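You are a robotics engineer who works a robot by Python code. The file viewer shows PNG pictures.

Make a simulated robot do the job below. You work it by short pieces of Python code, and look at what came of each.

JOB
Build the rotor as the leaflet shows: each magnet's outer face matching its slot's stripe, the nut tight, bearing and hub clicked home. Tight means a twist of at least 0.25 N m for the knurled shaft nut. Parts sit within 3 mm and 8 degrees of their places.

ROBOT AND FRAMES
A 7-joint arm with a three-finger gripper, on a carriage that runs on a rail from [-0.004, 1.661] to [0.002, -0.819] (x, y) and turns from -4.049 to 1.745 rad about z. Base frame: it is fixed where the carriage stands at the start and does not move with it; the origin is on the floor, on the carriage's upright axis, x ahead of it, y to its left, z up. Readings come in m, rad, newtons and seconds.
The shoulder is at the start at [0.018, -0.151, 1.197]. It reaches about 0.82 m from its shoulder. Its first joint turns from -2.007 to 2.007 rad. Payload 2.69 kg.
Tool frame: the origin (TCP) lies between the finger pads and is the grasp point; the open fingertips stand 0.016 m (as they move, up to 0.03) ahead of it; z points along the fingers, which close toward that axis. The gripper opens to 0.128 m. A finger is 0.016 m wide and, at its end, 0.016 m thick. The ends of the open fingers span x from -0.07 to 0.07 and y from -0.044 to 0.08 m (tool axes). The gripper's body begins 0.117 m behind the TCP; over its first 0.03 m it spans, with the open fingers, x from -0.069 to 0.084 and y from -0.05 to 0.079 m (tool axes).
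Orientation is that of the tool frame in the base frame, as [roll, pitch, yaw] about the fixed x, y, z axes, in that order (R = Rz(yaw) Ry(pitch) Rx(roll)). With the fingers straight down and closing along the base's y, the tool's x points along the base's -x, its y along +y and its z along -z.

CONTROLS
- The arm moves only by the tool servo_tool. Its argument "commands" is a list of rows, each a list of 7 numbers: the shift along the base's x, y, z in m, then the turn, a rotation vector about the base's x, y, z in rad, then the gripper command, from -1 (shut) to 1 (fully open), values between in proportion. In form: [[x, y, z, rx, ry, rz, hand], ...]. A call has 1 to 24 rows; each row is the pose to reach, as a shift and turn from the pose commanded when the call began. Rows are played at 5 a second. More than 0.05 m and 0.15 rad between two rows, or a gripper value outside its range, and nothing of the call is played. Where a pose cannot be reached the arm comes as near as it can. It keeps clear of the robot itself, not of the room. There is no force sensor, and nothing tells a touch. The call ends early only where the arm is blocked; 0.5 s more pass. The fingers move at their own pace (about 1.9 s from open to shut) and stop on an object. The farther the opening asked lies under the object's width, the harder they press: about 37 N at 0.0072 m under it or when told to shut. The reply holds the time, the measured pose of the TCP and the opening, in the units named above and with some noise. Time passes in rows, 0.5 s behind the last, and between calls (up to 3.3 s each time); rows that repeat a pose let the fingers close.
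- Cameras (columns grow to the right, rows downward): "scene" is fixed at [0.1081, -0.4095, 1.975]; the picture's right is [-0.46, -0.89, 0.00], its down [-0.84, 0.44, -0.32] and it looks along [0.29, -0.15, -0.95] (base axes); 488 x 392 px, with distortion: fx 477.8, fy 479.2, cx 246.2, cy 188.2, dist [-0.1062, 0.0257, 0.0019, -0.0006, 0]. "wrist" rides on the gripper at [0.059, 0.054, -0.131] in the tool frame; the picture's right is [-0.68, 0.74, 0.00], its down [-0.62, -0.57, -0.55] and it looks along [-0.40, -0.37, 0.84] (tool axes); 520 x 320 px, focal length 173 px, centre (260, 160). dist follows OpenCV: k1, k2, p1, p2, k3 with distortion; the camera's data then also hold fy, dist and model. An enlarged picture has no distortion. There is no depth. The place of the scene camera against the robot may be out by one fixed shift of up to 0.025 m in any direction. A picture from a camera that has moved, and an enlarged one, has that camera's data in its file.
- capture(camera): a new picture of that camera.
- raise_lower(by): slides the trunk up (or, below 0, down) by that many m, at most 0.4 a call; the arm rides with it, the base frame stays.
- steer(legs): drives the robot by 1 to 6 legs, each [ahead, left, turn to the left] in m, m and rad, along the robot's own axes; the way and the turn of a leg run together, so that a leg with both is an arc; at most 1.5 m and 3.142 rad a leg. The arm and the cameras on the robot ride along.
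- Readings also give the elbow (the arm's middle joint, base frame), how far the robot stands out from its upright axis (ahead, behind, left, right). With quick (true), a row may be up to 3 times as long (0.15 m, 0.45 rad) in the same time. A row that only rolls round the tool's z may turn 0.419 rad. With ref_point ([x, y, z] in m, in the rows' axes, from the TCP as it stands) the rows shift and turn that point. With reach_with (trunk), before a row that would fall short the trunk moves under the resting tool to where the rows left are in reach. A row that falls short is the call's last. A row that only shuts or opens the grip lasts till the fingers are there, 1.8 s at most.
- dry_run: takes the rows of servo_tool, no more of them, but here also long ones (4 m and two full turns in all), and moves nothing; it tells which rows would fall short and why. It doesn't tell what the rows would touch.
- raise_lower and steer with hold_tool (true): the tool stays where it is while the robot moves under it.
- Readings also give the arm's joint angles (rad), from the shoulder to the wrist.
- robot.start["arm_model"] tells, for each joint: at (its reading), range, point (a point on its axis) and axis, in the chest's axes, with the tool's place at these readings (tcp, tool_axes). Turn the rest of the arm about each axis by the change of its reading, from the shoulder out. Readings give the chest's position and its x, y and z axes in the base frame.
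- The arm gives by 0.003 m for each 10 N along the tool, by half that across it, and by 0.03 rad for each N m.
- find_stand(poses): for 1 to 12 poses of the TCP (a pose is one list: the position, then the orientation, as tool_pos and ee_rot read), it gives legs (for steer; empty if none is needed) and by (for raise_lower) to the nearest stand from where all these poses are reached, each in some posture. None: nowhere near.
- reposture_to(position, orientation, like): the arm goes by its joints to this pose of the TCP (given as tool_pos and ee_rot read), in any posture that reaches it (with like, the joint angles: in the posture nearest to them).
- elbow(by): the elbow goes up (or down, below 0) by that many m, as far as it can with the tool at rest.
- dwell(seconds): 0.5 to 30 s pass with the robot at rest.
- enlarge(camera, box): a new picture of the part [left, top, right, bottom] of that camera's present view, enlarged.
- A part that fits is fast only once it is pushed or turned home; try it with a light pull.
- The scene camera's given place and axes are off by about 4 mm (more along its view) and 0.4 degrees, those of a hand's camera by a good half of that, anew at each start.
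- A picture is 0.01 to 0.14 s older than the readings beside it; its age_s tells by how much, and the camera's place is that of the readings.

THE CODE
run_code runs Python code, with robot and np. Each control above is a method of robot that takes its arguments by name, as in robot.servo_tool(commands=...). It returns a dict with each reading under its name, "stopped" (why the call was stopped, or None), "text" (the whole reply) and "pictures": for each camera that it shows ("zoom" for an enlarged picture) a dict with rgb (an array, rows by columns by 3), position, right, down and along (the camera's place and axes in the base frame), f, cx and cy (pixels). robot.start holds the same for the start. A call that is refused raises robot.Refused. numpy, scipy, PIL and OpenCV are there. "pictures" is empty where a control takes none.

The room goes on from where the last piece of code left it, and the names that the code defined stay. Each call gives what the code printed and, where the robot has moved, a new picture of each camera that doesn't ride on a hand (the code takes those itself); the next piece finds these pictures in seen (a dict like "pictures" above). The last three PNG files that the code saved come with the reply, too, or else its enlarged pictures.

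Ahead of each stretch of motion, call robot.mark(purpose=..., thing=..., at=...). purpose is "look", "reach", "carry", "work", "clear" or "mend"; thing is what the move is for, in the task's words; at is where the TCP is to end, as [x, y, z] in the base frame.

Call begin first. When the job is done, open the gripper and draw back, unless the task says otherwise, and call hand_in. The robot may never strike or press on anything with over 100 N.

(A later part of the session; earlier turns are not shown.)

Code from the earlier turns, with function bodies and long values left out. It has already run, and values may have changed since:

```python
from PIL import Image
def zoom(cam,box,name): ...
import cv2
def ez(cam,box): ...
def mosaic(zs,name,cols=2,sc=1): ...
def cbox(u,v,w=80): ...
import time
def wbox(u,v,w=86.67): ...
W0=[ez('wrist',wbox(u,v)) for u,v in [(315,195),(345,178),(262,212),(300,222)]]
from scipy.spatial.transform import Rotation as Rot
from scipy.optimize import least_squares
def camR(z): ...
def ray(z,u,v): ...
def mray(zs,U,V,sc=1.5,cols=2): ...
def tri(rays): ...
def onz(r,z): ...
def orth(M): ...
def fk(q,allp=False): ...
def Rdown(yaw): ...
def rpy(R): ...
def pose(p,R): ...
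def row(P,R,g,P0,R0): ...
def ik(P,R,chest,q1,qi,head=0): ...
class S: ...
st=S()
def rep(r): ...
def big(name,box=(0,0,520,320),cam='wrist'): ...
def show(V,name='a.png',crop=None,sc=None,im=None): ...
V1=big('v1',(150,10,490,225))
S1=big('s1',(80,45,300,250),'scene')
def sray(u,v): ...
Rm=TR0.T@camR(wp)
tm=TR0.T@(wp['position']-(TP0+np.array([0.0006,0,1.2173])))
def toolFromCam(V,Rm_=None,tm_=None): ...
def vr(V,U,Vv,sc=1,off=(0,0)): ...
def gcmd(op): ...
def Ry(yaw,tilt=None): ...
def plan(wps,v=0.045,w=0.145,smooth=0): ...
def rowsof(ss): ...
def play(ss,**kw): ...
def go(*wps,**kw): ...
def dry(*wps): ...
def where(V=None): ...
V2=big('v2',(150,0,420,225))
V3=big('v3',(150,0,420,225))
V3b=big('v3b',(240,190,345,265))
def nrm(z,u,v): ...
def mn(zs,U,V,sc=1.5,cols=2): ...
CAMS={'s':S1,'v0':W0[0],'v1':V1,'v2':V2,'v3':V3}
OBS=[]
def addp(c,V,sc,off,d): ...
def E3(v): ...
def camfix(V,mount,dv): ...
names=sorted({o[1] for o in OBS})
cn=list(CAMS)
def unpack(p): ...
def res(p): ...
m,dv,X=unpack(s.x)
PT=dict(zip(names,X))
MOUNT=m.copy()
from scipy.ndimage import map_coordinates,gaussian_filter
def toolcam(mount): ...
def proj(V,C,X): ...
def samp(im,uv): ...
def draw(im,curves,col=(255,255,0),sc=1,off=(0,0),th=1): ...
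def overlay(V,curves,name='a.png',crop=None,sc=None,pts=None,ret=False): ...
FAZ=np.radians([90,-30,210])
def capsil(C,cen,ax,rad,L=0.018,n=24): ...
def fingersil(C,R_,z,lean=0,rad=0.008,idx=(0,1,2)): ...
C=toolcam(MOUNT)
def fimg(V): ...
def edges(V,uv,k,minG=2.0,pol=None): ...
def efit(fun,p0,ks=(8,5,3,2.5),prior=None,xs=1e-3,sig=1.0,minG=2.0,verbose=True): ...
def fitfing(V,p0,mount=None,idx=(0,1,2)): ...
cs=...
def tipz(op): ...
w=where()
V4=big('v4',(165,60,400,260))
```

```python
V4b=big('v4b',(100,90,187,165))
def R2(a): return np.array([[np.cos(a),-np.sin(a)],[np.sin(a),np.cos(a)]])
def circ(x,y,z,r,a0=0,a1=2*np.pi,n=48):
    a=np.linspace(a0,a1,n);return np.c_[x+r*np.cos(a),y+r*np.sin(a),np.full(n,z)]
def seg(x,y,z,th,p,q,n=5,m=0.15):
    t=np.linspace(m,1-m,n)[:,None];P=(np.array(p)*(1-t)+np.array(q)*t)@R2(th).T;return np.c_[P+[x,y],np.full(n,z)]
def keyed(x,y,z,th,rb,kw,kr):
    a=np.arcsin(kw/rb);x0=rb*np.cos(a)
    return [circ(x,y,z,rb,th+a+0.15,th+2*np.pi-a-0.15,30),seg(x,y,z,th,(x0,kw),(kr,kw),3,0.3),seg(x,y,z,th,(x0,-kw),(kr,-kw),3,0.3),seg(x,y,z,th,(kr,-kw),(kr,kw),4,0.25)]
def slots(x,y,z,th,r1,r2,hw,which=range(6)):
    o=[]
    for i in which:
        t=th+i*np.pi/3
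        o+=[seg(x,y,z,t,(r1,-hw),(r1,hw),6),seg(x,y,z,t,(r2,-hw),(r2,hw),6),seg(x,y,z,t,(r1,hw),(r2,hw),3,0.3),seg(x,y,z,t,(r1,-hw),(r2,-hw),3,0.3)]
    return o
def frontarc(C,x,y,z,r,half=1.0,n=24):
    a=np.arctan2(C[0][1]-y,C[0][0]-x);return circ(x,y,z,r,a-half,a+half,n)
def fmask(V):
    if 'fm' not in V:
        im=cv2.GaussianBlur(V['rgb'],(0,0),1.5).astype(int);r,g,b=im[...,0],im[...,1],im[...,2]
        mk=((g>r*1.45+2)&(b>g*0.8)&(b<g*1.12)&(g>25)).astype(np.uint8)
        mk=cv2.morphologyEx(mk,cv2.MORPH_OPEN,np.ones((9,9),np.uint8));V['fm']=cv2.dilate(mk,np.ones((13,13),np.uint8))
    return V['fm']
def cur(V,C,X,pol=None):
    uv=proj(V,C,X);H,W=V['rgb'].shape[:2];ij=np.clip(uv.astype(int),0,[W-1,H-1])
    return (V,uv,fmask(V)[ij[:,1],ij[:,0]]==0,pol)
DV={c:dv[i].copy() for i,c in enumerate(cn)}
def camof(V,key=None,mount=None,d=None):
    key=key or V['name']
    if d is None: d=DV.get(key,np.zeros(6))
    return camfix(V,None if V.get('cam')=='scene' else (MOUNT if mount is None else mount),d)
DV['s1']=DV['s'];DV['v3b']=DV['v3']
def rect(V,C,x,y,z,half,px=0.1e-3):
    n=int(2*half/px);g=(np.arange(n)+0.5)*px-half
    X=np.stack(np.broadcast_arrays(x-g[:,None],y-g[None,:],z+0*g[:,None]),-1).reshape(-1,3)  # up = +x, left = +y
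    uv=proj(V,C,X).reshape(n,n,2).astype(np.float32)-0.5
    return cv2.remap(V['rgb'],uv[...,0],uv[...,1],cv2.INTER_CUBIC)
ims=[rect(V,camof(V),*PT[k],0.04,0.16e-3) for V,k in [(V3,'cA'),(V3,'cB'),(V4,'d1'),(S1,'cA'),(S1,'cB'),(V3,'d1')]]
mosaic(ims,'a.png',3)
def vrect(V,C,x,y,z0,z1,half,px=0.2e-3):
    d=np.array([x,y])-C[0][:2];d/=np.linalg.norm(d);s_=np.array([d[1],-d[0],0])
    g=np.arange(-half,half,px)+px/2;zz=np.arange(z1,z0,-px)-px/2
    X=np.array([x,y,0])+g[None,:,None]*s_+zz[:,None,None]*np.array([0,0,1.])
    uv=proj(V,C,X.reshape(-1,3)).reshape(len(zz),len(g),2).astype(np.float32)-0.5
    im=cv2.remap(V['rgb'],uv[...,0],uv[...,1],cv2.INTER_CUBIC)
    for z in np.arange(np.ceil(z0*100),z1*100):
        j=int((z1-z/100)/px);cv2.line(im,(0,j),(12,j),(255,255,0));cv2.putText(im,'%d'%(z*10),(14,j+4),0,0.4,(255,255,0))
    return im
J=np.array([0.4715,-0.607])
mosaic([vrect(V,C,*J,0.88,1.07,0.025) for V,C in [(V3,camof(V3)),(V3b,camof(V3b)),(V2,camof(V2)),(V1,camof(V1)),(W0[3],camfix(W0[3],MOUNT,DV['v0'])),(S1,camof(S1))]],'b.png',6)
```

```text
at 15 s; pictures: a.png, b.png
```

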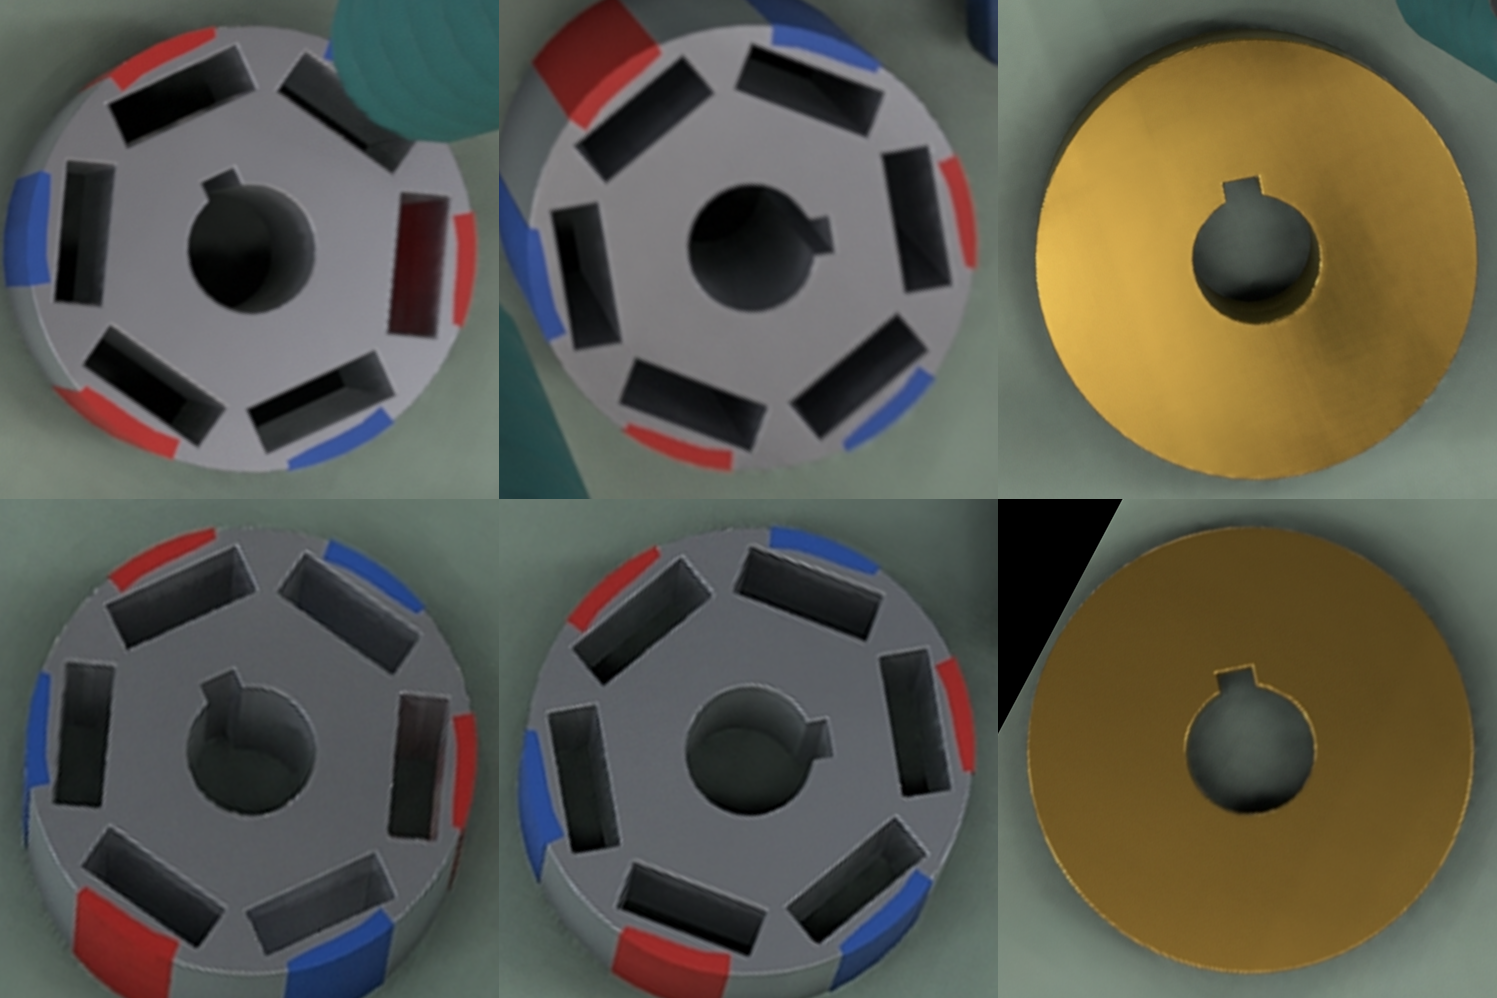

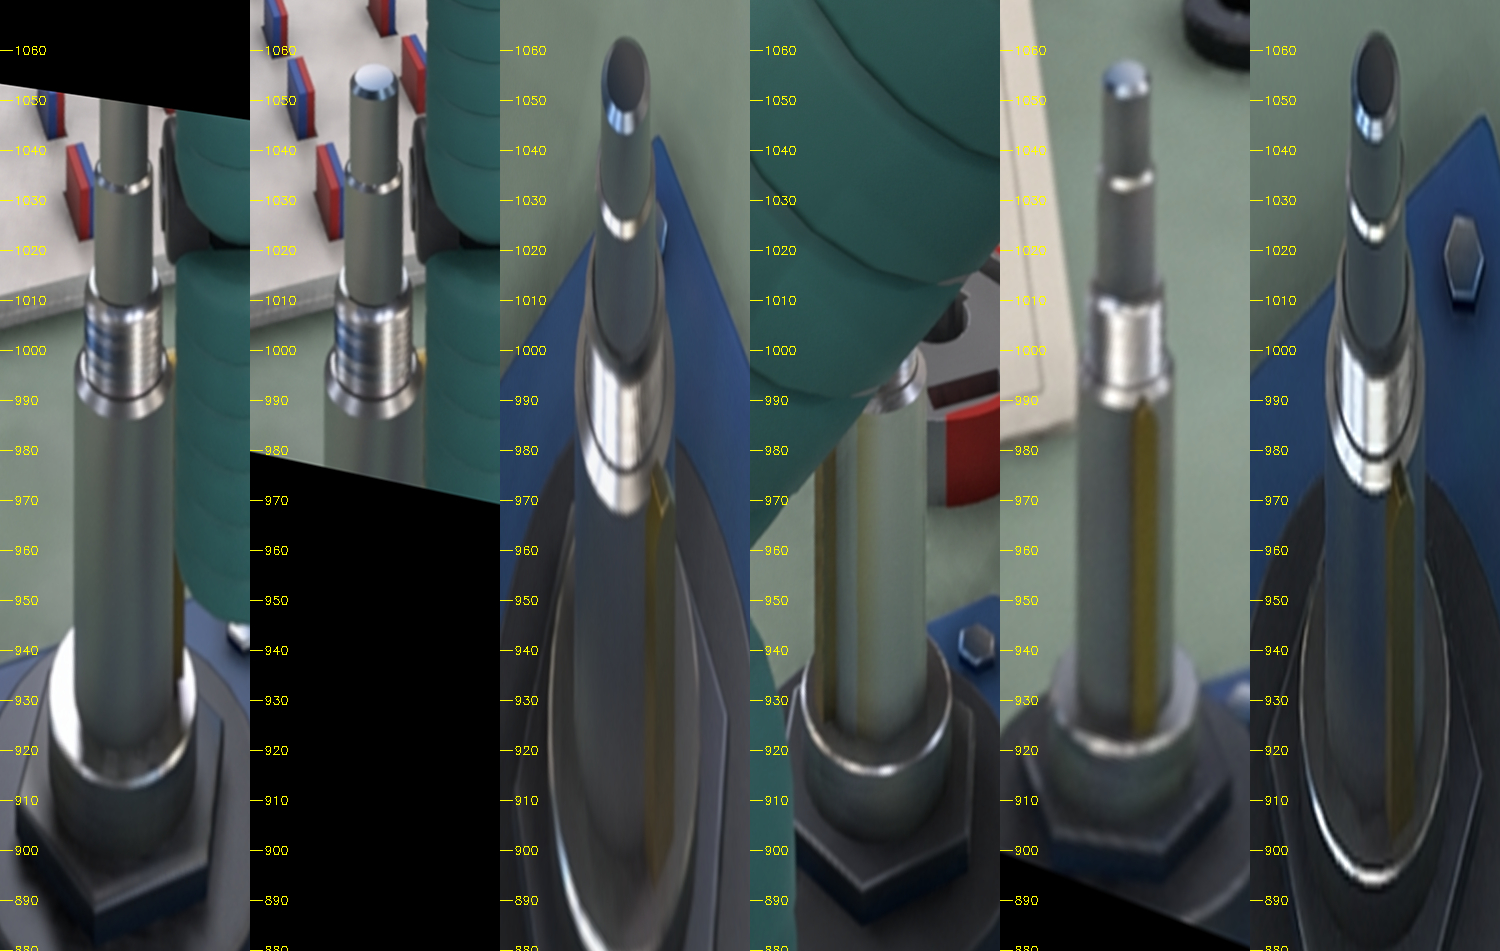

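```python
def cylsil(C,x,y,r,z0,z1,n=8):
    d=np.array([x,y])-C[0][:2];D=np.linalg.norm(d);d/=D;s_=np.array([d[1],-d[0]]);k=np.sqrt(1-(r/D)**2)
    z=np.linspace(z0,z1,n)
    return [np.c_[np.tile(np.array([x,y])-d*r*r/D+sg*r*k*s_,(n,1)),z] for sg in (1,-1)]
class Par:
    def __init__(s): s.n=[];s.v=[];s.sd=[];s.m=[];s.ix={}
    def add(s,name,v,sd=1.0,mean=None):
        v=np.atleast_1d(np.array(v,float));s.ix[name]=slice(len(s.v),len(s.v)+len(v));s.v+=list(v);s.sd+=list(np.broadcast_to(sd,v.shape));s.m+=list(v if mean is None else np.broadcast_to(mean,v.shape))
    def get(s,p): return {k:(p[i] if i.stop-i.start>1 else p[i.start]) for k,i in s.ix.items()}
    def prior(s,p): return (p-np.array(s.m))/np.array(s.sd)
PTS=dict(PT)
for k,(u,v) in dict(d1=(566,427),cB=(787,1105),b1=(1029,1046),jn=(1340,275)).items(): OBS.append(('v4',k,nrm(V4,u,v),1040))
OBS.append(('v3','tip',nrm(V3b,0,0),0)); OBS.pop()
CAMS['v4']=V4;DV['v4']=np.zeros(6)
# first place v4 on the disc
G=dict(d1=[*PT['d1'][:2],np.radians(9)],cA=[*PT['cA'][:2],np.radians(25)],cB=[*PT['cB'][:2],np.radians(-81)],d2=[*onz((camof(S1)[0],camof(S1)[1]@np.r_[nrm(S1,168,1107),1]),0.871)[:2],np.radians(-5)])
def disc_c(V,C,pose_,z,D,outer=True):
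    x,y,th=pose_;return [cur(V,C,c) for c in keyed(x,y,z,th,D[1],D[2],D[3])+([circ(x,y,z,D[0],n=72)] if outer else [])]
def core_c(V,C,pose_,z,D):
    x,y,th=pose_;return [cur(V,C,c) for c in keyed(x,y,z,th,D[1],D[2],D[3])+slots(x,y,z,th,D[4],D[5],D[6])]
DD=np.array([35.5,10.35,3.0,13])*1e-3;CD=np.array([35.7,10.35,3.0,13,23,30.7,11.5])*1e-3
p=efit(lambda p:disc_c(V4,camof(V4,d=np.r_[p,0,0,0]),G['d1'],0.871,DD),np.zeros(3),ks=(16,10,6,3));print(p*1e3);DV['v4'][:3]=p
pa=Par();pa.add('mount',MOUNT,[0.0025]*3+[0.004]*3,0)
for c in CAMS: pa.add(c,DV[c],[0.02]*3+[0.007]*3 if c=='s' else [0.0006]*3+[0.0015]*3,0)
for k in G: pa.add(k,G[k],[0.01,0.01,0.3])
pa.add('zd',0.871,0.01);pa.add('zc',0.888,0.01);pa.add('DD',DD,0.001);pa.add('CD',CD,0.001)
pa.add('J',J,0.01);pa.add('rs',[0.00995,0.00595,0.00495],0.0005)
pn=[n for n in names if n not in('d1','cA','cB','c2')]
for n in pn: pa.add('p'+n,PT[n],0.05)
pa.add('fz',0.008,0.0006);pa.add('fR',0.071,0.0006);pa.add('frad',0.0078,0.001);pa.add('fl',0.025,0.02)
def cams(g): return {c:camfix(CAMS[c],None if c=='s' else g['mount'],g[c]) for c in CAMS}
def fun(p):
    g=pa.get(p);C=cams(g);o=[]
    for V,c in [(S1,'s'),(V3,'v3'),(V4,'v4')]: o+=disc_c(V,C[c],g['d1'],g['zd'],g['DD'])
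    for V,c in [(S1,'s'),(V4b,'v4')]: o+=disc_c(V,C[c],g['d2'],g['zd'],g['DD'])
    for V,c in [(S1,'s'),(V2,'v2'),(V3,'v3'),(V4,'v4')]: o+=core_c(V,C[c],g['cA'],g['zc'],g['CD'])+core_c(V,C[c],g['cB'],g['zc'],g['CD'])
    for V,c in [(S1,'s'),(V2,'v2'),(V3,'v3'),(V3b,'v3'),(V1,'v1')]:
        for r_,(a,b) in zip(g['rs'],[(0.95,0.99),(1.02,1.033),(1.04,1.052)]):
            if c=='v1' and a>1: continue
            ss=cylsil(C[c],*g['J'],r_,a,b)
            if a<1: ss=ss[1:]
            o+=[cur(V,C[c],x) for x in ss]
    Ct=toolcam(g['mount']);o+=[(V1,proj(V1,Ct,x)) for x in fingersil(Ct,g['fR'],g['fz'],g['fl'],g['frad'])]
    return o
def pri(p):
    g=pa.get(p);C=cams(g);r=[pa.prior(p)]
    for c,k,x,f in OBS:
        if k in pn: X=g['p'+k]
        elif k in G: X=np.r_[g[k][:2],g['zd'] if k[0]=='d' else g['zc']]
        else: continue
        y=C[c][1].T@(X-C[c][0]);r.append((y[:2]/y[2]-x)*f/0.8)
    return np.concatenate(r)
t=time.time()
p=efit(fun,pa.v,ks=(5,3,2.5),prior=pri,sig=1.2);g=pa.get(p);gs=pa.get(efit.sd);print(time.time()-t)
for k in g: print(k,np.round(g[k]*1e3,2),np.round(gs[k]*1e3,2))
cs=fun(p)
overlay(V4,[c[1] for c in cs if c[0] is V4],'a.png',crop=(330,180,1150,1199));overlay(V2,[c[1] for c in cs if c[0] is V2],'b.png',crop=(550,0,1450,880))
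```

```text
n 112 med|r| 0.24 in1px 0.88
[2.141  1.6193 1.4777]
n 1814 med|r| 0.23 in1px 0.95
162.34104919433594
mount [ 1.15  1.45 -0.97 -2.14 -3.99 -0.54] [0.15 0.35 0.89 0.91 0.82 0.46]
s [-10.39 -10.01   3.89   1.23   1.35  -1.62] [1.51 1.25 1.68 1.01 1.32 0.84]
v0 [ 0.07 -0.18 -0.11 -0.76  0.61  0.96] [0.54 0.52 0.54 0.99 0.95 0.83]
v1 [-0.3  -0.11 -0.5  -0.58  1.57 -0.43] [0.45 0.49 0.4  1.17 1.24 0.86]
v2 [ 0.13 -0.27 -0.34  0.08  0.25 -0.09] [0.37 0.38 0.34 0.95 1.04 0.72]
v3 [-0.9  -0.28 -0.16 -2.72  0.31 -0.8 ] [0.37 0.36 0.34 1.08 1.06 0.75]
v4 [ 1.03  0.86  1.09  0.29 -0.03  0.56] [0.43 0.4  0.37 0.95 0.95 0.76]
d1 [ 545.32 -372.09  201.01] [0.37 0.44 7.12]
cA [ 544.41 -478.95  427.38] [0.35 0.37 1.59]
cB [  388.04  -503.36 -1401.46] [0.33 0.38 1.83]
d2 [ 496.7  -247.73   14.11] [0.41 0.56 8.34]
zd 871.38 0.88
zc 888.69 0.87
DD [35.71 10.29  2.99 13.17] [0.06 0.04 0.06 0.09]
CD [35.7  10.18  2.86 13.05 23.07 30.72 11.31] [1.   0.03 0.07 0.08 0.04 0.05 0.03]
J [ 471.05 -607.5 ] [0.33 0.38]
rs [9.9  5.91 4.87] [0.11 0.06 0.05]
pb1 [ 424.98 -561.63  878.42] [0.35 0.39 0.9 ]
pb2 [ 517.08 -561.56  878.96] [0.37 0.39 0.95]
pb3 [ 517.18 -653.18  878.93] [0.4  0.42 0.95]
pb4 [ 425.37 -653.45  878.74] [0.44 0.48 1.31]
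pbear [ 566.85 -734.57  872.33] [0.44 0.45 0.98]
pc1 [ 357.35 -966.49  875.23] [0.48 0.67 1.14]
pc3 [ 505.6  -766.72  876.14] [0.41 0.46 0.98]
pc4 [ 506.33 -966.02  875.73] [0.57 0.71 1.24]
phub [  396.82 -1001.61   883.92] [0.5  0.75 1.2 ]
pic [ 621.9  -641.2   875.48] [0.54 0.42 1.06]
pjn [ 623.05 -481.48  875.61] [0.41 0.4  0.91]
pnut [ 748.15 -748.33  874.31] [0.76 0.52 1.17]
psp [ 630.62 -834.88  874.74] [0.74 0.55 1.25]
ptbf [ 456.76 -916.58  878.26] [0.49 0.6  1.12]
ptbn [ 406.69 -816.96  878.29] [0.42 0.5  1.03]
ptip [ 470.91 -607.62 1055.52] [0.54 0.46 1.21]
fz 8.09 0.58
fR 71.36 0.34
frad 7.85 0.04
fl 24.55 4.05
a.png crop [330, 180, 1150, 1199] sc 1.079
b.png crop [550, 0, 1450, 880] sc 1.25
at 15 s; pictures: a.png, b.png
```

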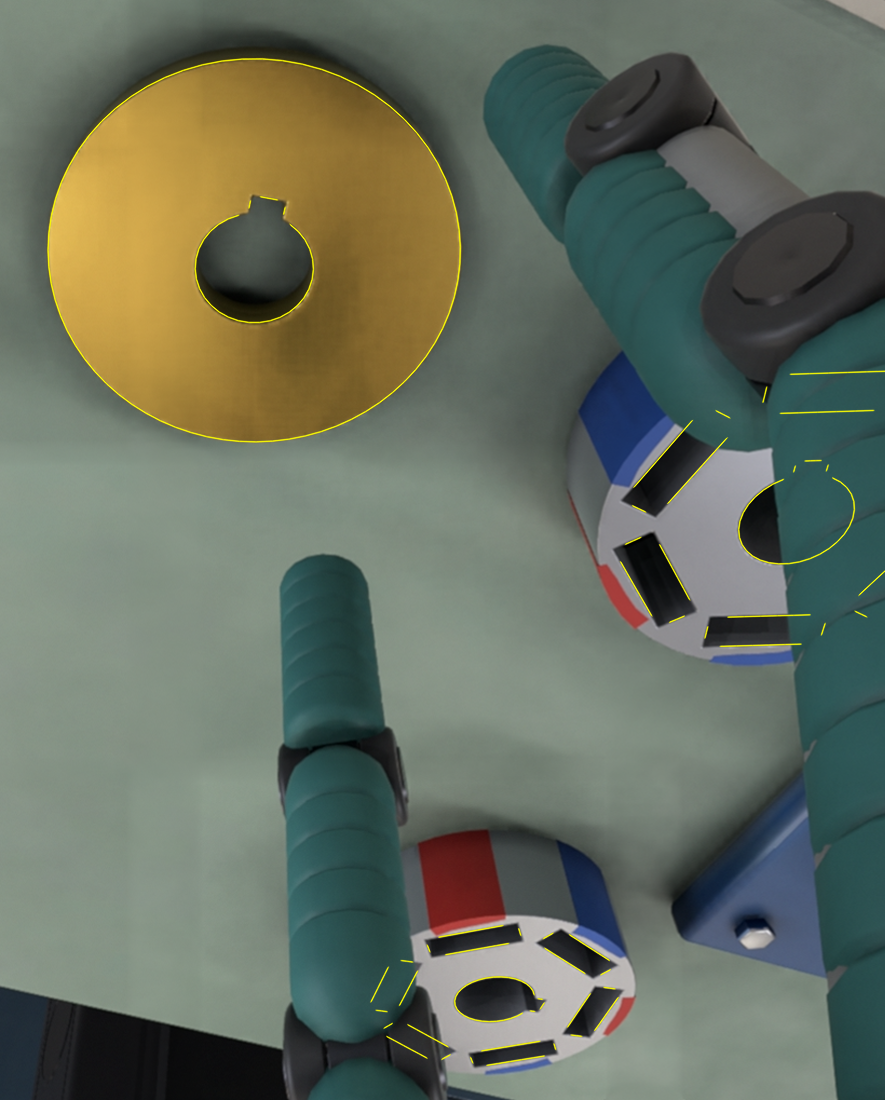

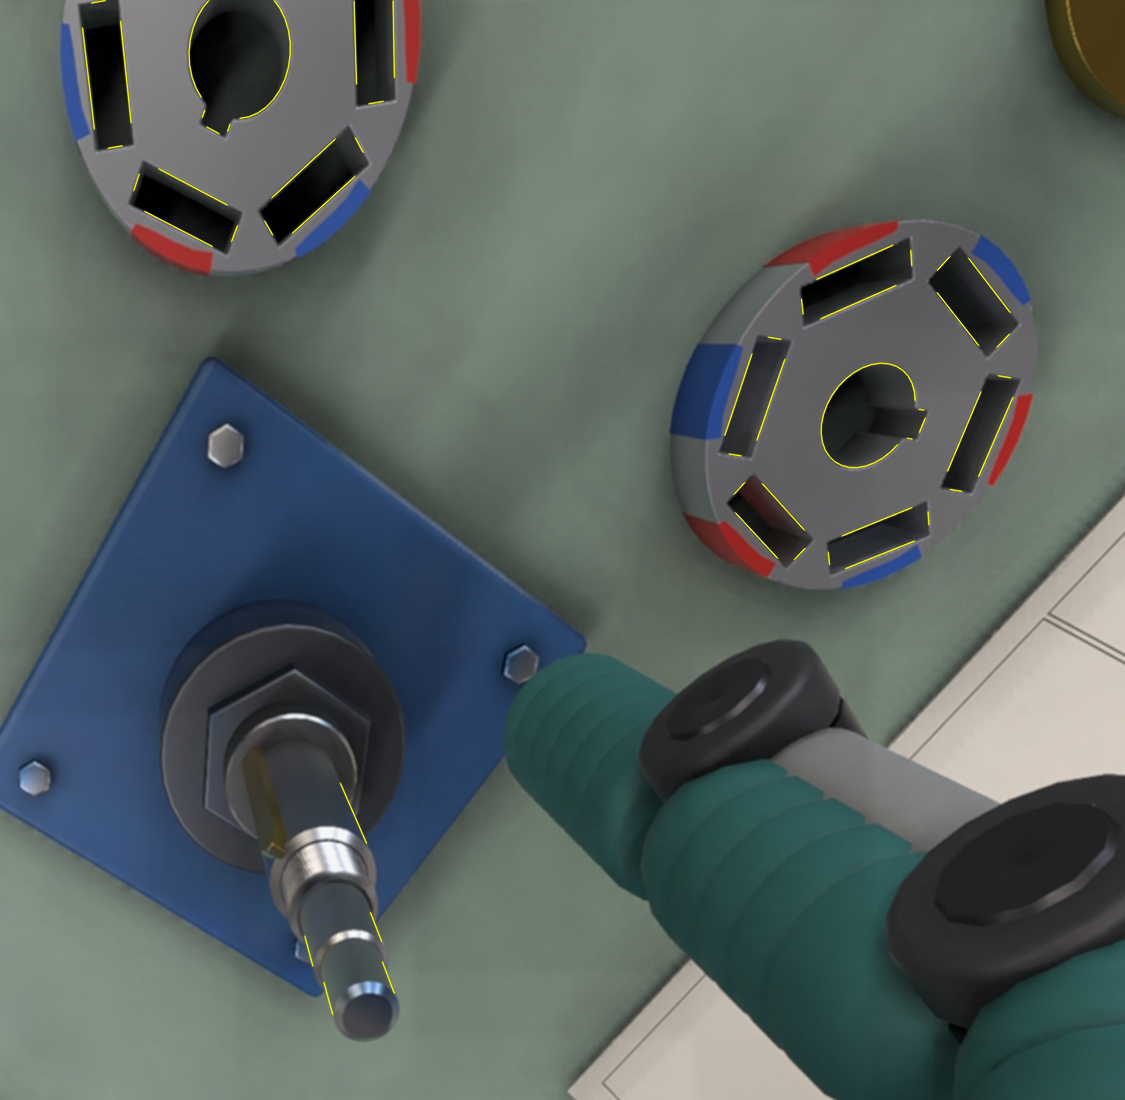

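```python
g0=dict(g);MOUNT=g['mount'].copy()
for c in CAMS: DV[c]=g[c].copy()
DV['s1']=DV['s'];DV['v3b']=DV['v3'];DV['v4b']=DV['v4'];J=g['J'].copy();DD=g['DD'].copy();CD=g['CD'].copy()
for V,k,half in [(V4,'cB',0.9),(V3,'cB',0.8),(V2,'cA',0.8),(S1,'cA',0.8),(S1,'cB',0.8)]:
    C=camof(V)
    pz=efit(lambda p:[cur(V,C,frontarc(C,*g[k][:2],p[0],0.0357,half,40))],[0.8645],ks=(6,4,3),verbose=False);print(V['name'],k,pz)
C=camof(V4);a=np.arctan2(*(g['d1'][:2]-C[0][:2])[::-1])
print('disc bore bottom',efit(lambda p:[cur(V4,C,circ(*g['d1'][:2],p[0],DD[1],a-0.9,a+0.9,30))],[0.8645],ks=(6,4,3)))
def keyc(th,hw=0.0025,r=0.0125,z0=0.935,z1=0.991,zt=0.997):
    o=[]
    for s_ in (1,-1):
        for rr in (r,np.sqrt(0.01**2-hw**2)):
            p=J+R2(th)@np.array([rr,s_*hw]);pt=J+R2(th)@np.array([rr,0])
            o.append(np.array([[*p,z0],[*p,z1],[*pt,zt]]))
    return o
ims=[]
for V in (V2,S1,V1):
    C=camof(V);uv=proj(V,C,[[*J,0.965]])[0];h=90 if V is S1 else 170
    ims.append(overlay(V,[proj(V,C,c) for c in keyc(np.pi)],crop=(uv[0]-h/1.5,uv[1]-h,uv[0]+h/1.5,uv[1]+h),sc=350/h,ret=True)[:698,:464])
    ims.append(overlay(V,[],crop=(uv[0]-h/1.5,uv[1]-h,uv[0]+h/1.5,uv[1]+h),sc=350/h,ret=True)[:698,:464])
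mosaic(ims[::2]+ims[1::2],'a.png',3)
overlay(V4,[proj(V4,camof(V4),frontarc(camof(V4),*g['d1'][:2],0.8645,0.0357)),proj(V4,camof(V4),frontarc(camof(V4),*g['cB'][:2],0.8645,0.0357)),proj(V4,camof(V4),circ(*g['d1'][:2],0.8645,DD[1],a-0.9,a+0.9,30))],'b.png',crop=(330,180,1000,1199))
```

```text
v4 cB [0.8639]
v3 cB [0.8636]
v2 cA [0.8637]
s1 cA [0.8633]
s1 cB [0.8627]
n 30 med|r| 0.16 in1px 1.00
disc bore bottom [0.864]
b.png crop [330, 180, 1000, 1199] sc 1.079
at 15 s; pictures: a.png, b.png
```

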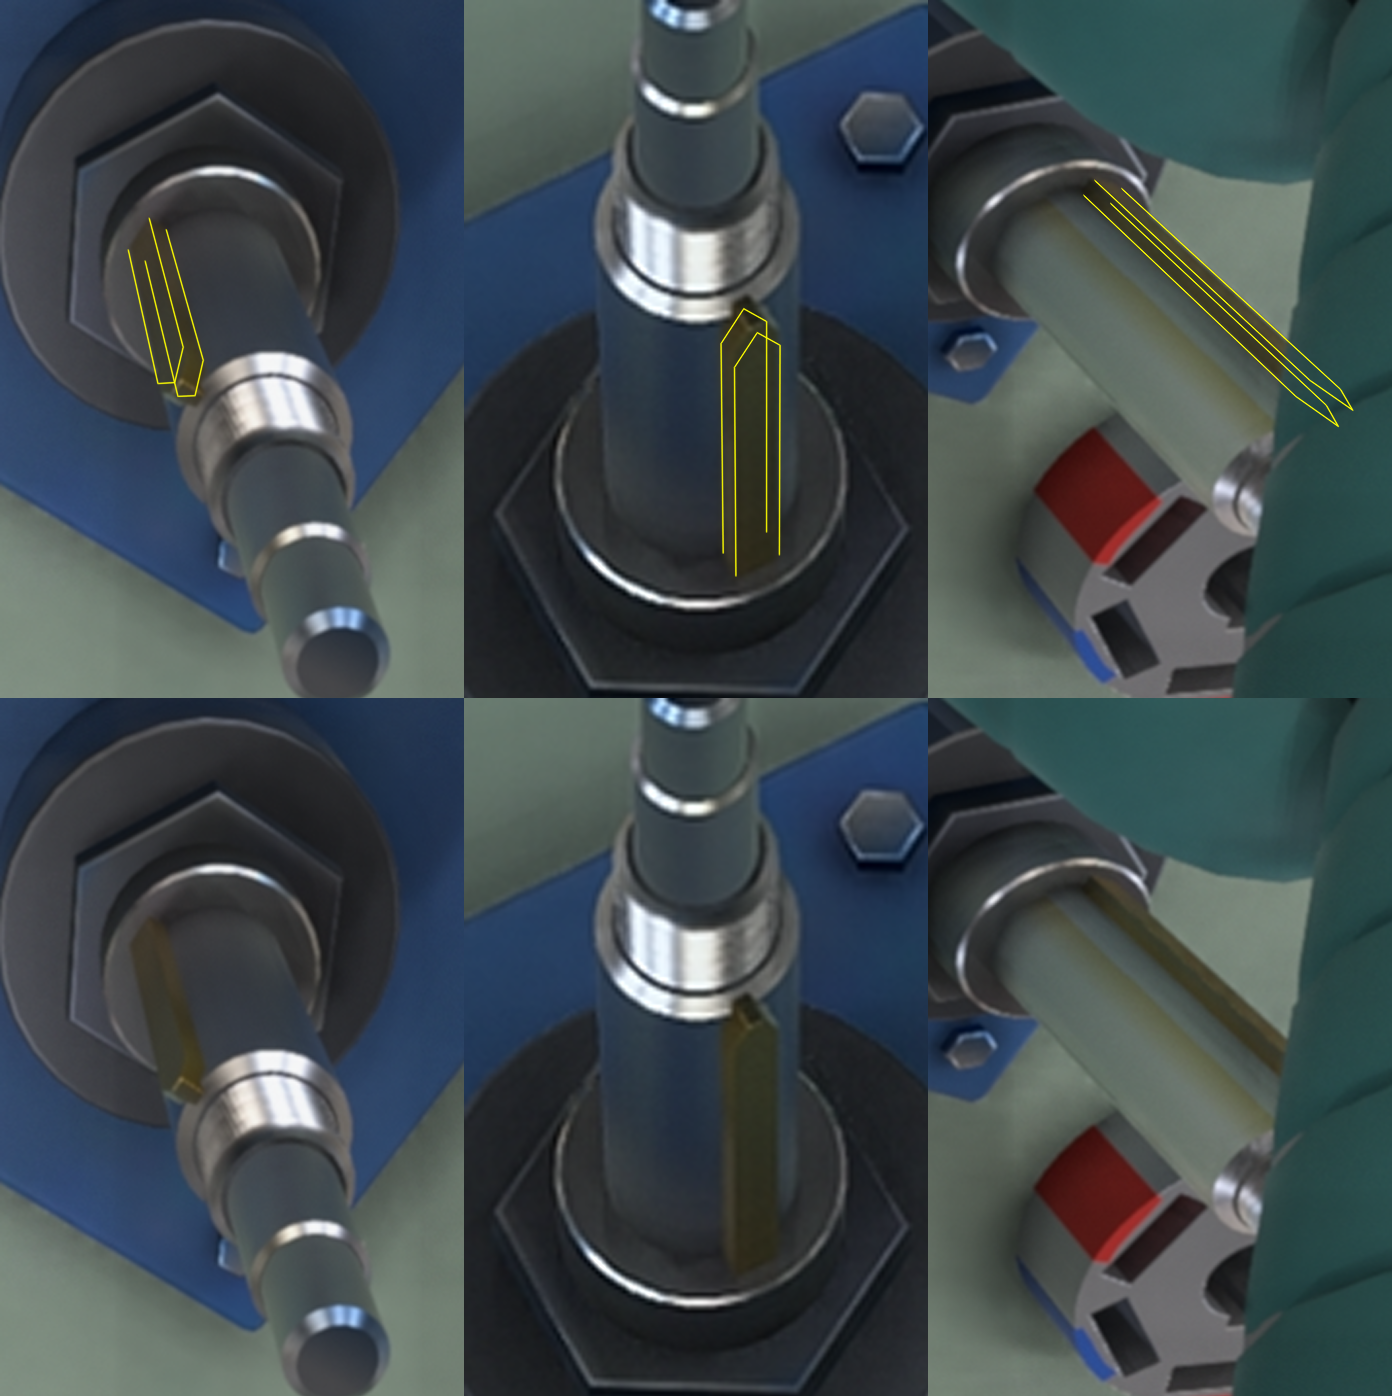

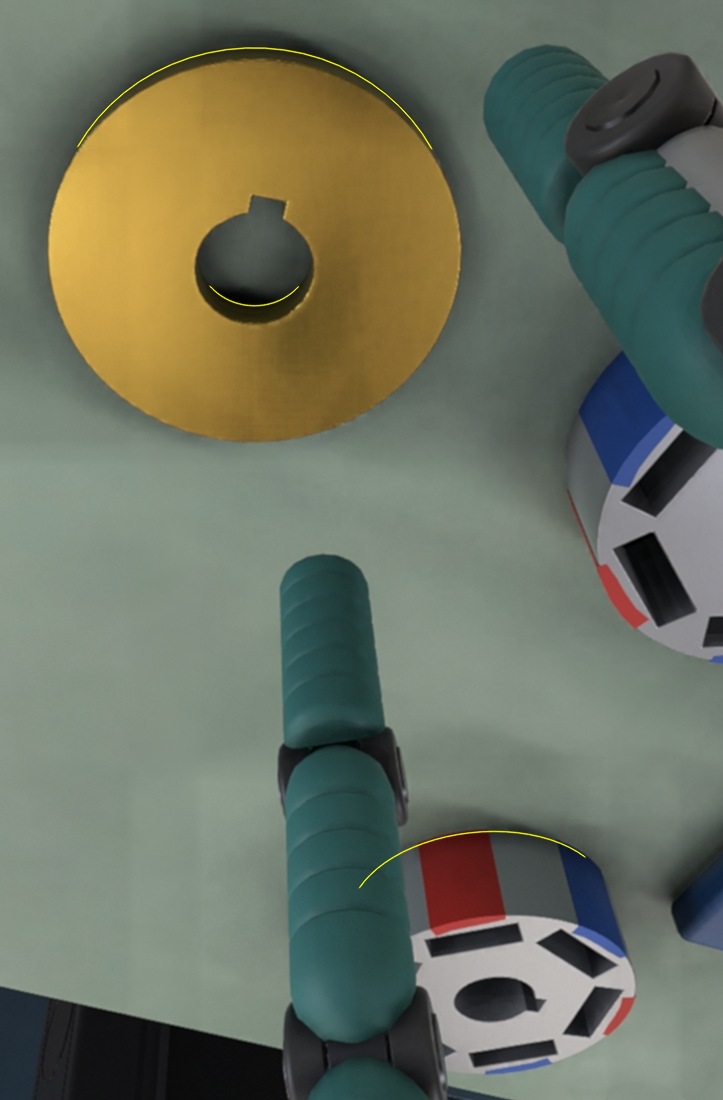

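```python
ZT=0.8636
for V,p0 in [(V1,[0.071,0.008,0.025,0.008]),(V2,[0.065,0.012,0.025,0.008]),(V3,[0.0585,0.016,0.025,0.008]),(V4,[0.0515,0.019,0.025,0.008])]:
    p,cs=fitfing(V,p0);print(V['log']['opening'],p*1e3,'R-op/2',(p[0]-V['log']['opening']/2)*1e3,'tip',(p[1]+p[3])*1e3,tipz(V['log']['opening'])*1e3)
def toolof(C):
    tc,Rc_=toolcam(MOUNT);R=C[1]@Rc_.T;return C[0]-R@tc,R
def errs(C):
    p,R=toolof(C);return p-st.P,Rot.from_matrix(R@st.R.T).as_rotvec()
print(errs(camof(V4)))
r=go(dict(P=[0.5447,-0.3714,0.900],op=0.082,n=2),dict(P=[0.5447,-0.3714,0.8942],n=2))
V5=big('v5',(195,85,330,200));where(V5)
DV['v5']=np.zeros(6)
def locfit(V,f,ks=(14,8,5,3),sp=0.0015,sr=0.002,d0=None):
    d=efit(lambda d:f(camof(V,d=d)),np.zeros(6) if d0 is None else d0,ks=ks,prior=lambda d:d/np.r_[[sp]*3,[sr]*3]);DV[V['name']]=d
    e=errs(camof(V));print('view corr',(d*1e3).round(2),'TCP-cmd mm',(e[0]*1e3).round(2),'deg',np.degrees(e[1]).round(2));return e
e=locfit(V5,lambda C:disc_c(V5,C,g0['d1'],g0['zd'],DD))
p,cs=fitfing(V5,[0.048,0.02,0.025,0.008]);print(p*1e3,'tip above table',(st.P[2]+e[0][2]-p[1]-p[3]-ZT)*1e3)
overlay(V5,cs+[c[1] for c in disc_c(V5,camof(V5),g0['d1'],g0['zd'],DD)])
```

```text
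n 116 med|r| 0.23 in1px 0.92
0.1277 [71.3691  8.0715 24.3346  7.8498] R-op/2 7.5190669346921615 tip 15.92135044687179 16.389156963556736
n 119 med|r| 0.28 in1px 0.89
0.1151 [64.9489 12.4899 24.0444  7.8332] R-op/2 7.398878870168428 tip 20.323167909267386 20.75951180436343
n 118 med|r| 0.25 in1px 0.89
0.1023 [58.4046 15.9208 27.407   7.8361] R-op/2 7.254571591861131 tip 23.756885265445923 24.148193803855992
n 117 med|r| 0.26 in1px 0.92
0.0884 [51.8054 18.3535 25.9442  7.8529] R-op/2 7.605429328624014 tip 26.206346181231687 26.83702549758021
(array([ 0.0008, -0.0008, -0.0007]), array([-0.0043, -0.0001,  0.0027]))
t 16.5 pos [0.5462, -0.3721, 0.8937] rot [3.139, 0.005, 1.136] open 0.0822 q [-0.949, 0.606, 0.726, 1.597, -0.258, 0.953, 2.08] chest [0.0028, -0.6249, 1.1176]  
err mm cam [ 0.16 -0.   -0.54] [-0.11  0.03  0.19] read [ 1.5 -0.7 -0.5] [-0.32 -0.01  0.09] fk [2.3  1.53 1.22] [-0.18 -0.16  0.15]
n 112 med|r| 0.38 in1px 0.92
view corr [ 0.83 -0.48  1.39 -0.15  0.67 -0.18] TCP-cmd mm [ 0.99 -0.49  0.85] deg [-0.12  0.07  0.18]
n 116 med|r| 0.26 in1px 0.92
[48.8258 19.3719 24.894   7.8572] tip above table 4.217264979371027
a.png crop [0, 0, 810, 690] sc 1.594
at 17 s; pictures: scene, a.png
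```

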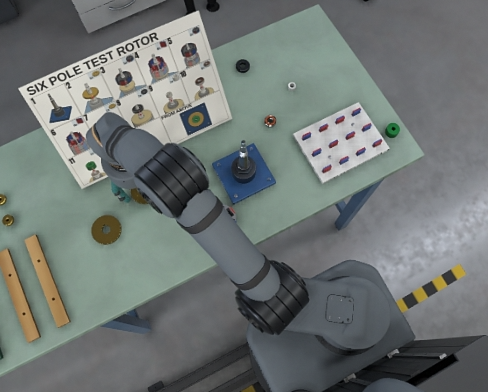

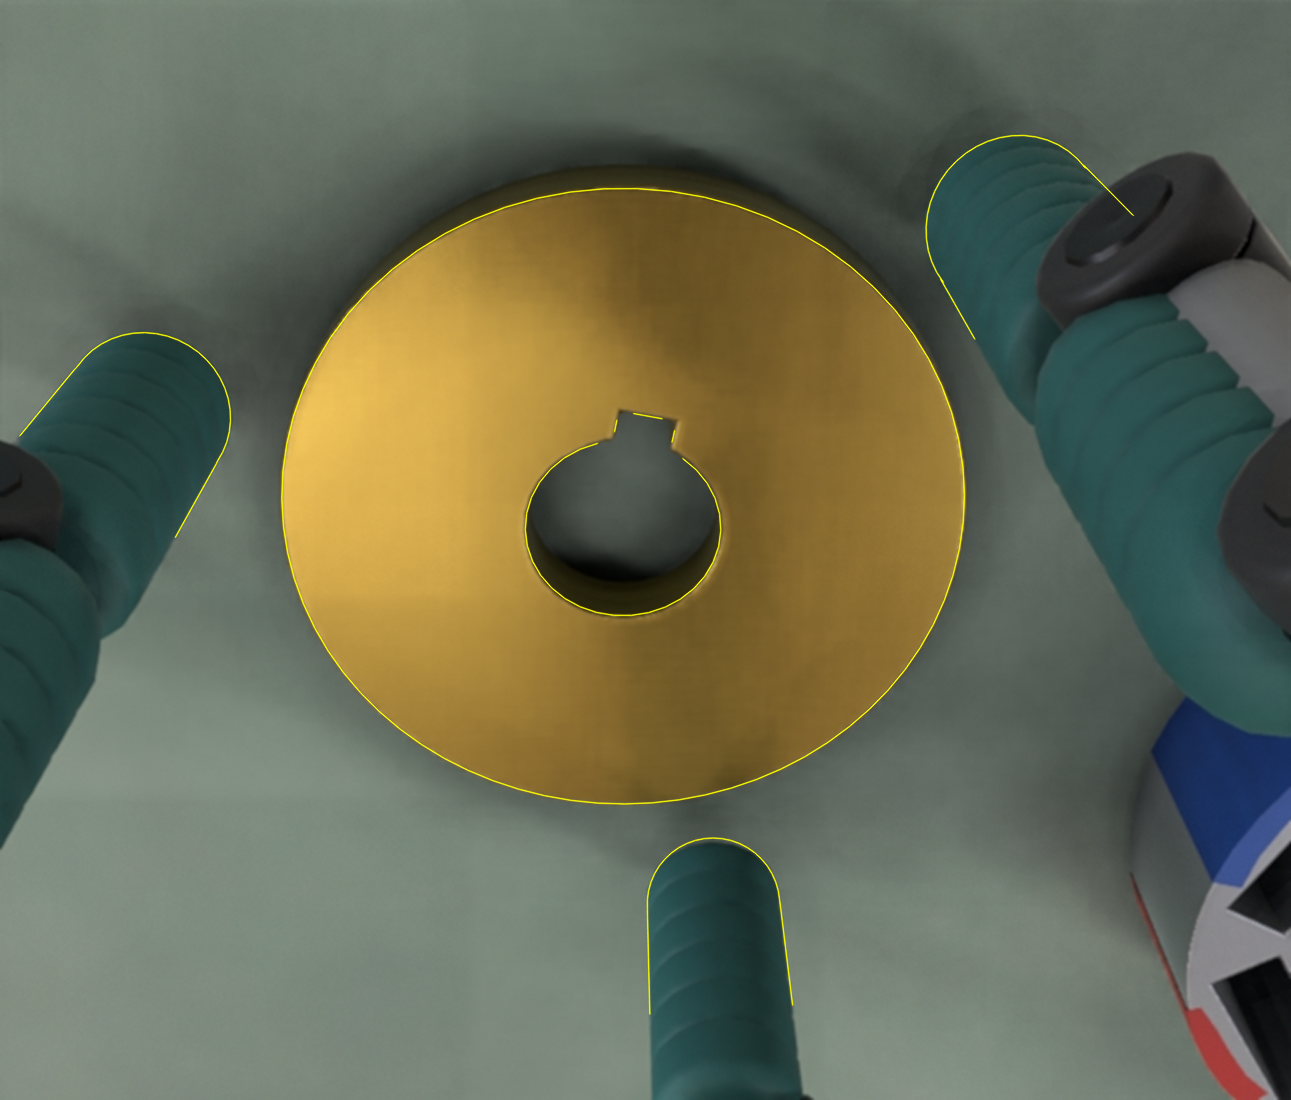

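```python
r=go(dict(d=[-0.0003,-0.0002,-0.0022],op=0.078),dict(op=0.060))
V6=big('v6',(195,85,330,200));where(V6)
e=locfit(V6,lambda C:disc_c(V6,C,g0['d1'],g0['zd'],DD))
p,cs=fitfing(V6,[0.043,0.021,0.025,0.008]);print(p*1e3,'tip above table',(st.P[2]+e[0][2]-p[1]-p[3]-ZT)*1e3)
overlay(V6,cs+[c[1] for c in disc_c(V6,camof(V6),g0['d1'],g0['zd'],DD)])
```

```text
t 17.4 pos [0.5458, -0.3716, 0.8916] rot [3.139, 0.003, 1.136] open 0.0711 q [-0.951, 0.611, 0.73, 1.604, -0.253, 0.939, 2.082] chest [0.0028, -0.6248, 1.1176]  
err mm cam [ 1.03 -1.44 -0.47] [-0.19 -0.18  0.16] read [ 1.4  0.  -0.4] [-0.22 -0.06  0.09] fk [2.19 0.89 0.45] [-0.14 -0.19  0.07]
n 97 med|r| 0.36 in1px 0.87
view corr [ 0.46  1.26  0.86  0.95  0.81 -0.38] TCP-cmd mm [ 1.48 -0.17  0.39] deg [-0.14 -0.13  0.14]
n 109 med|r| 0.24 in1px 0.87
[43.0411 21.0247 23.318   7.8306] tip above table -0.0694119173506591
a.png crop [0, 0, 810, 690] sc 1.594
at 17 s; pictures: scene, a.png
```

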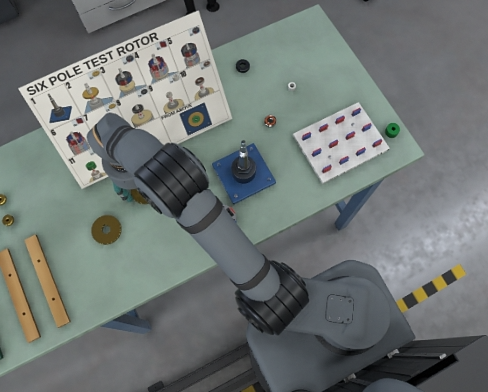

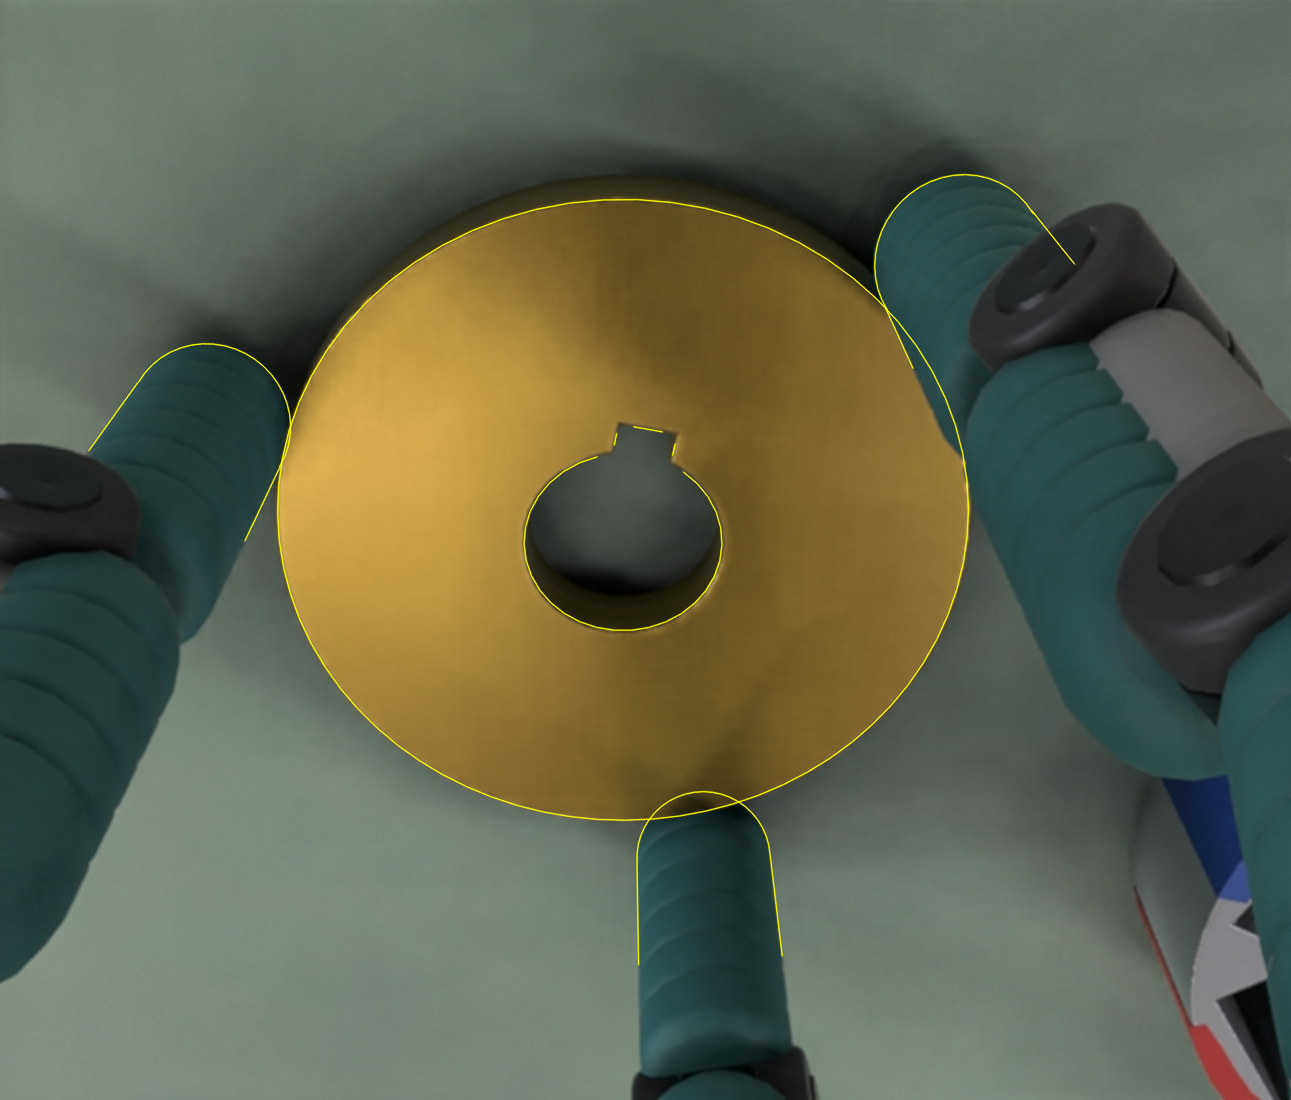

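```python
def curve(pts,rad=0.03,n=400):
    pts=[np.array(p,float) for p in pts];out=[pts[0]]
    for i in range(1,len(pts)-1):
        a,b,c=pts[i-1],pts[i],pts[i+1];la,lc=np.linalg.norm(a-b),np.linalg.norm(c-b)
        rr=rad[i-1] if hasattr(rad,'__len__') else rad
        r1=min(rr,la*(0.5 if i>1 else 0.8));r2=min(rr,lc*(0.5 if i<len(pts)-2 else 0.8))
        p0=b+(a-b)/la*r1;p2=b+(c-b)/lc*r2
        for t in np.linspace(0,1,12): out.append((1-t)**2*p0+2*t*(1-t)*b+t*t*p2)
    out.append(pts[-1]);out=np.array(out)
    s=np.r_[0,np.cumsum(np.linalg.norm(np.diff(out,axis=0),axis=1))];ss=np.linspace(0,s[-1],n)
    return np.stack([np.interp(ss,s,out[:,i]) for i in range(3)],1),ss
def flow(pts,yaw=None,op=None,tilt=None,s0=0.0,s1=0.0,g0_=None,g1_=None,rad=0.03,v=0.046,w=0.143,v0=0.02,v1=0.012):
    """rounded path from the present pose; yaw/tilt change from s0 after the start to s1 before the end; the grip likewise in g0_,g1_"""
    P,s=curve([st.P]+list(pts),rad);L=s[-1]
    fr=lambda a,b:np.clip((s-a)/max(L-a-b,1e-6),0,1)
    f=fr(s0,s1);Y=st.yaw+((st.yaw if yaw is None else yaw)-st.yaw)*f
    T=st.tilt+((st.tilt if tilt is None else np.array(tilt))-st.tilt)*f[:,None]
    Gp=st.g+((st.g if op is None else gcmd(op))-st.g)*fr(s0 if g0_ is None else g0_,s1 if g1_ is None else g1_)
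    vv=np.minimum(v,np.minimum(np.sqrt(v0**2+2*0.018*s),np.sqrt(v1**2+2*0.014*(L-s))))
    dang=np.hypot(np.radians(np.diff(Y)),np.linalg.norm(np.diff(T,axis=0),axis=1))
    dt=np.maximum(np.diff(s)/(0.5*(vv[1:]+vv[:-1])),dang/w);t=np.r_[0,np.cumsum(dt)];n=int(np.ceil(t[-1]))
    tt=np.linspace(0,t[-1],n+1)[1:];A=np.c_[P,Y,Gp,T]
    return list(np.stack([np.interp(tt,t,A[:,i]) for i in range(8)],1))
def dryss(ss):
    idx=np.unique(np.linspace(0,len(ss)-1,min(24,len(ss))).round().astype(int))
    t=robot.dry_run(commands=rowsof([ss[i] for i in idx]))['text']
    if 'every row' not in t: print(t);raise RuntimeError('dry')
# the held part in the tool frame (z down): x,y,z,theta,tilts
def held(V,cf,p0,ks=(8,5,3),sd=(0.003,0.003,0.003,0.1,0.02,0.02)):
    Ct=toolcam(MOUNT)
    def f(p):
        Rr=E3([p[4],p[5],0])@Rot.from_euler('z',p[3]).as_matrix()@np.diag([1,-1,-1.])
        C=(Rr.T@(Ct[0]-p[:3]),Rr.T@Ct[1]);return cf(C)
    p0=np.array(p0,float);p=efit(f,p0,ks=ks,prior=lambda p:(p-p0)/np.array(sd))
    print('held xyz mm',(p[:3]*1e3).round(2),'theta,tilts deg',np.degrees(p[3:]).round(2),'sd',(efit.sd*1e3).round(2));held.cs=[c[1] for c in f(p)];return p
# part azimuth in base = yaw+90-theta
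th=np.radians(st.yaw+90)-g0['d1'][2]
h=held(V6,lambda C:disc_c(V6,C,(0,0,0),0,DD),[0,0,0.021,th,0,0])
yawT=180-90+np.degrees(h[3]);print(yawT)
robot.mark(purpose='carry',thing='first brass end disc',at=[*J,0.960])
ss=flow([st.P+[0,0,0.06],[0.505,-0.50,1.105],[*J,1.105],[*J,1.093]],yaw=yawT,s0=0.02,s1=0.01,v0=0.008,rad=[0.04,0.04,0.015]);print(len(ss))
dryss(ss);r=play(ss)
V7=big('v7',(195,60,330,200));where(V7)
h=held(V7,lambda C:disc_c(V7,C,(0,0,0),0,DD),h)
overlay(V7,held.cs)
```

```text
n 96 med|r| 0.28 in1px 0.81
held xyz mm [-0.35 -0.28 20.83] theta,tilts deg [53.3   0.21 -0.13] sd [0.08 0.08 0.2  7.56 3.67 4.17]
143.2987475453201
23
t 22.5 pos [0.471, -0.6097, 1.0931] rot [3.139, -0.004, -2.214] open 0.0711 q [-0.126, 0.098, -0.049, 1.913, -0.449, 1.525, -1.363] chest [0.0026, -0.6253, 1.1186]  
err mm cam [-1.29 -0.88 -0.  ] [-0.27  0.36 -0.12] read [-0.05 -2.2   0.1 ] [-0.09  0.26 -0.15] fk [ 0.49 -0.48  0.29] [-0.18  0.29 -0.14]
n 96 med|r| 0.43 in1px 0.68
held xyz mm [-0.81 -0.63 21.38] theta,tilts deg [52.42  0.07  0.28] sd [0.09 0.09 0.24 8.38 4.02 5.06]
a.png crop [0, 0, 810, 840] sc 1.31
at 22 s; pictures: scene, a.png
```

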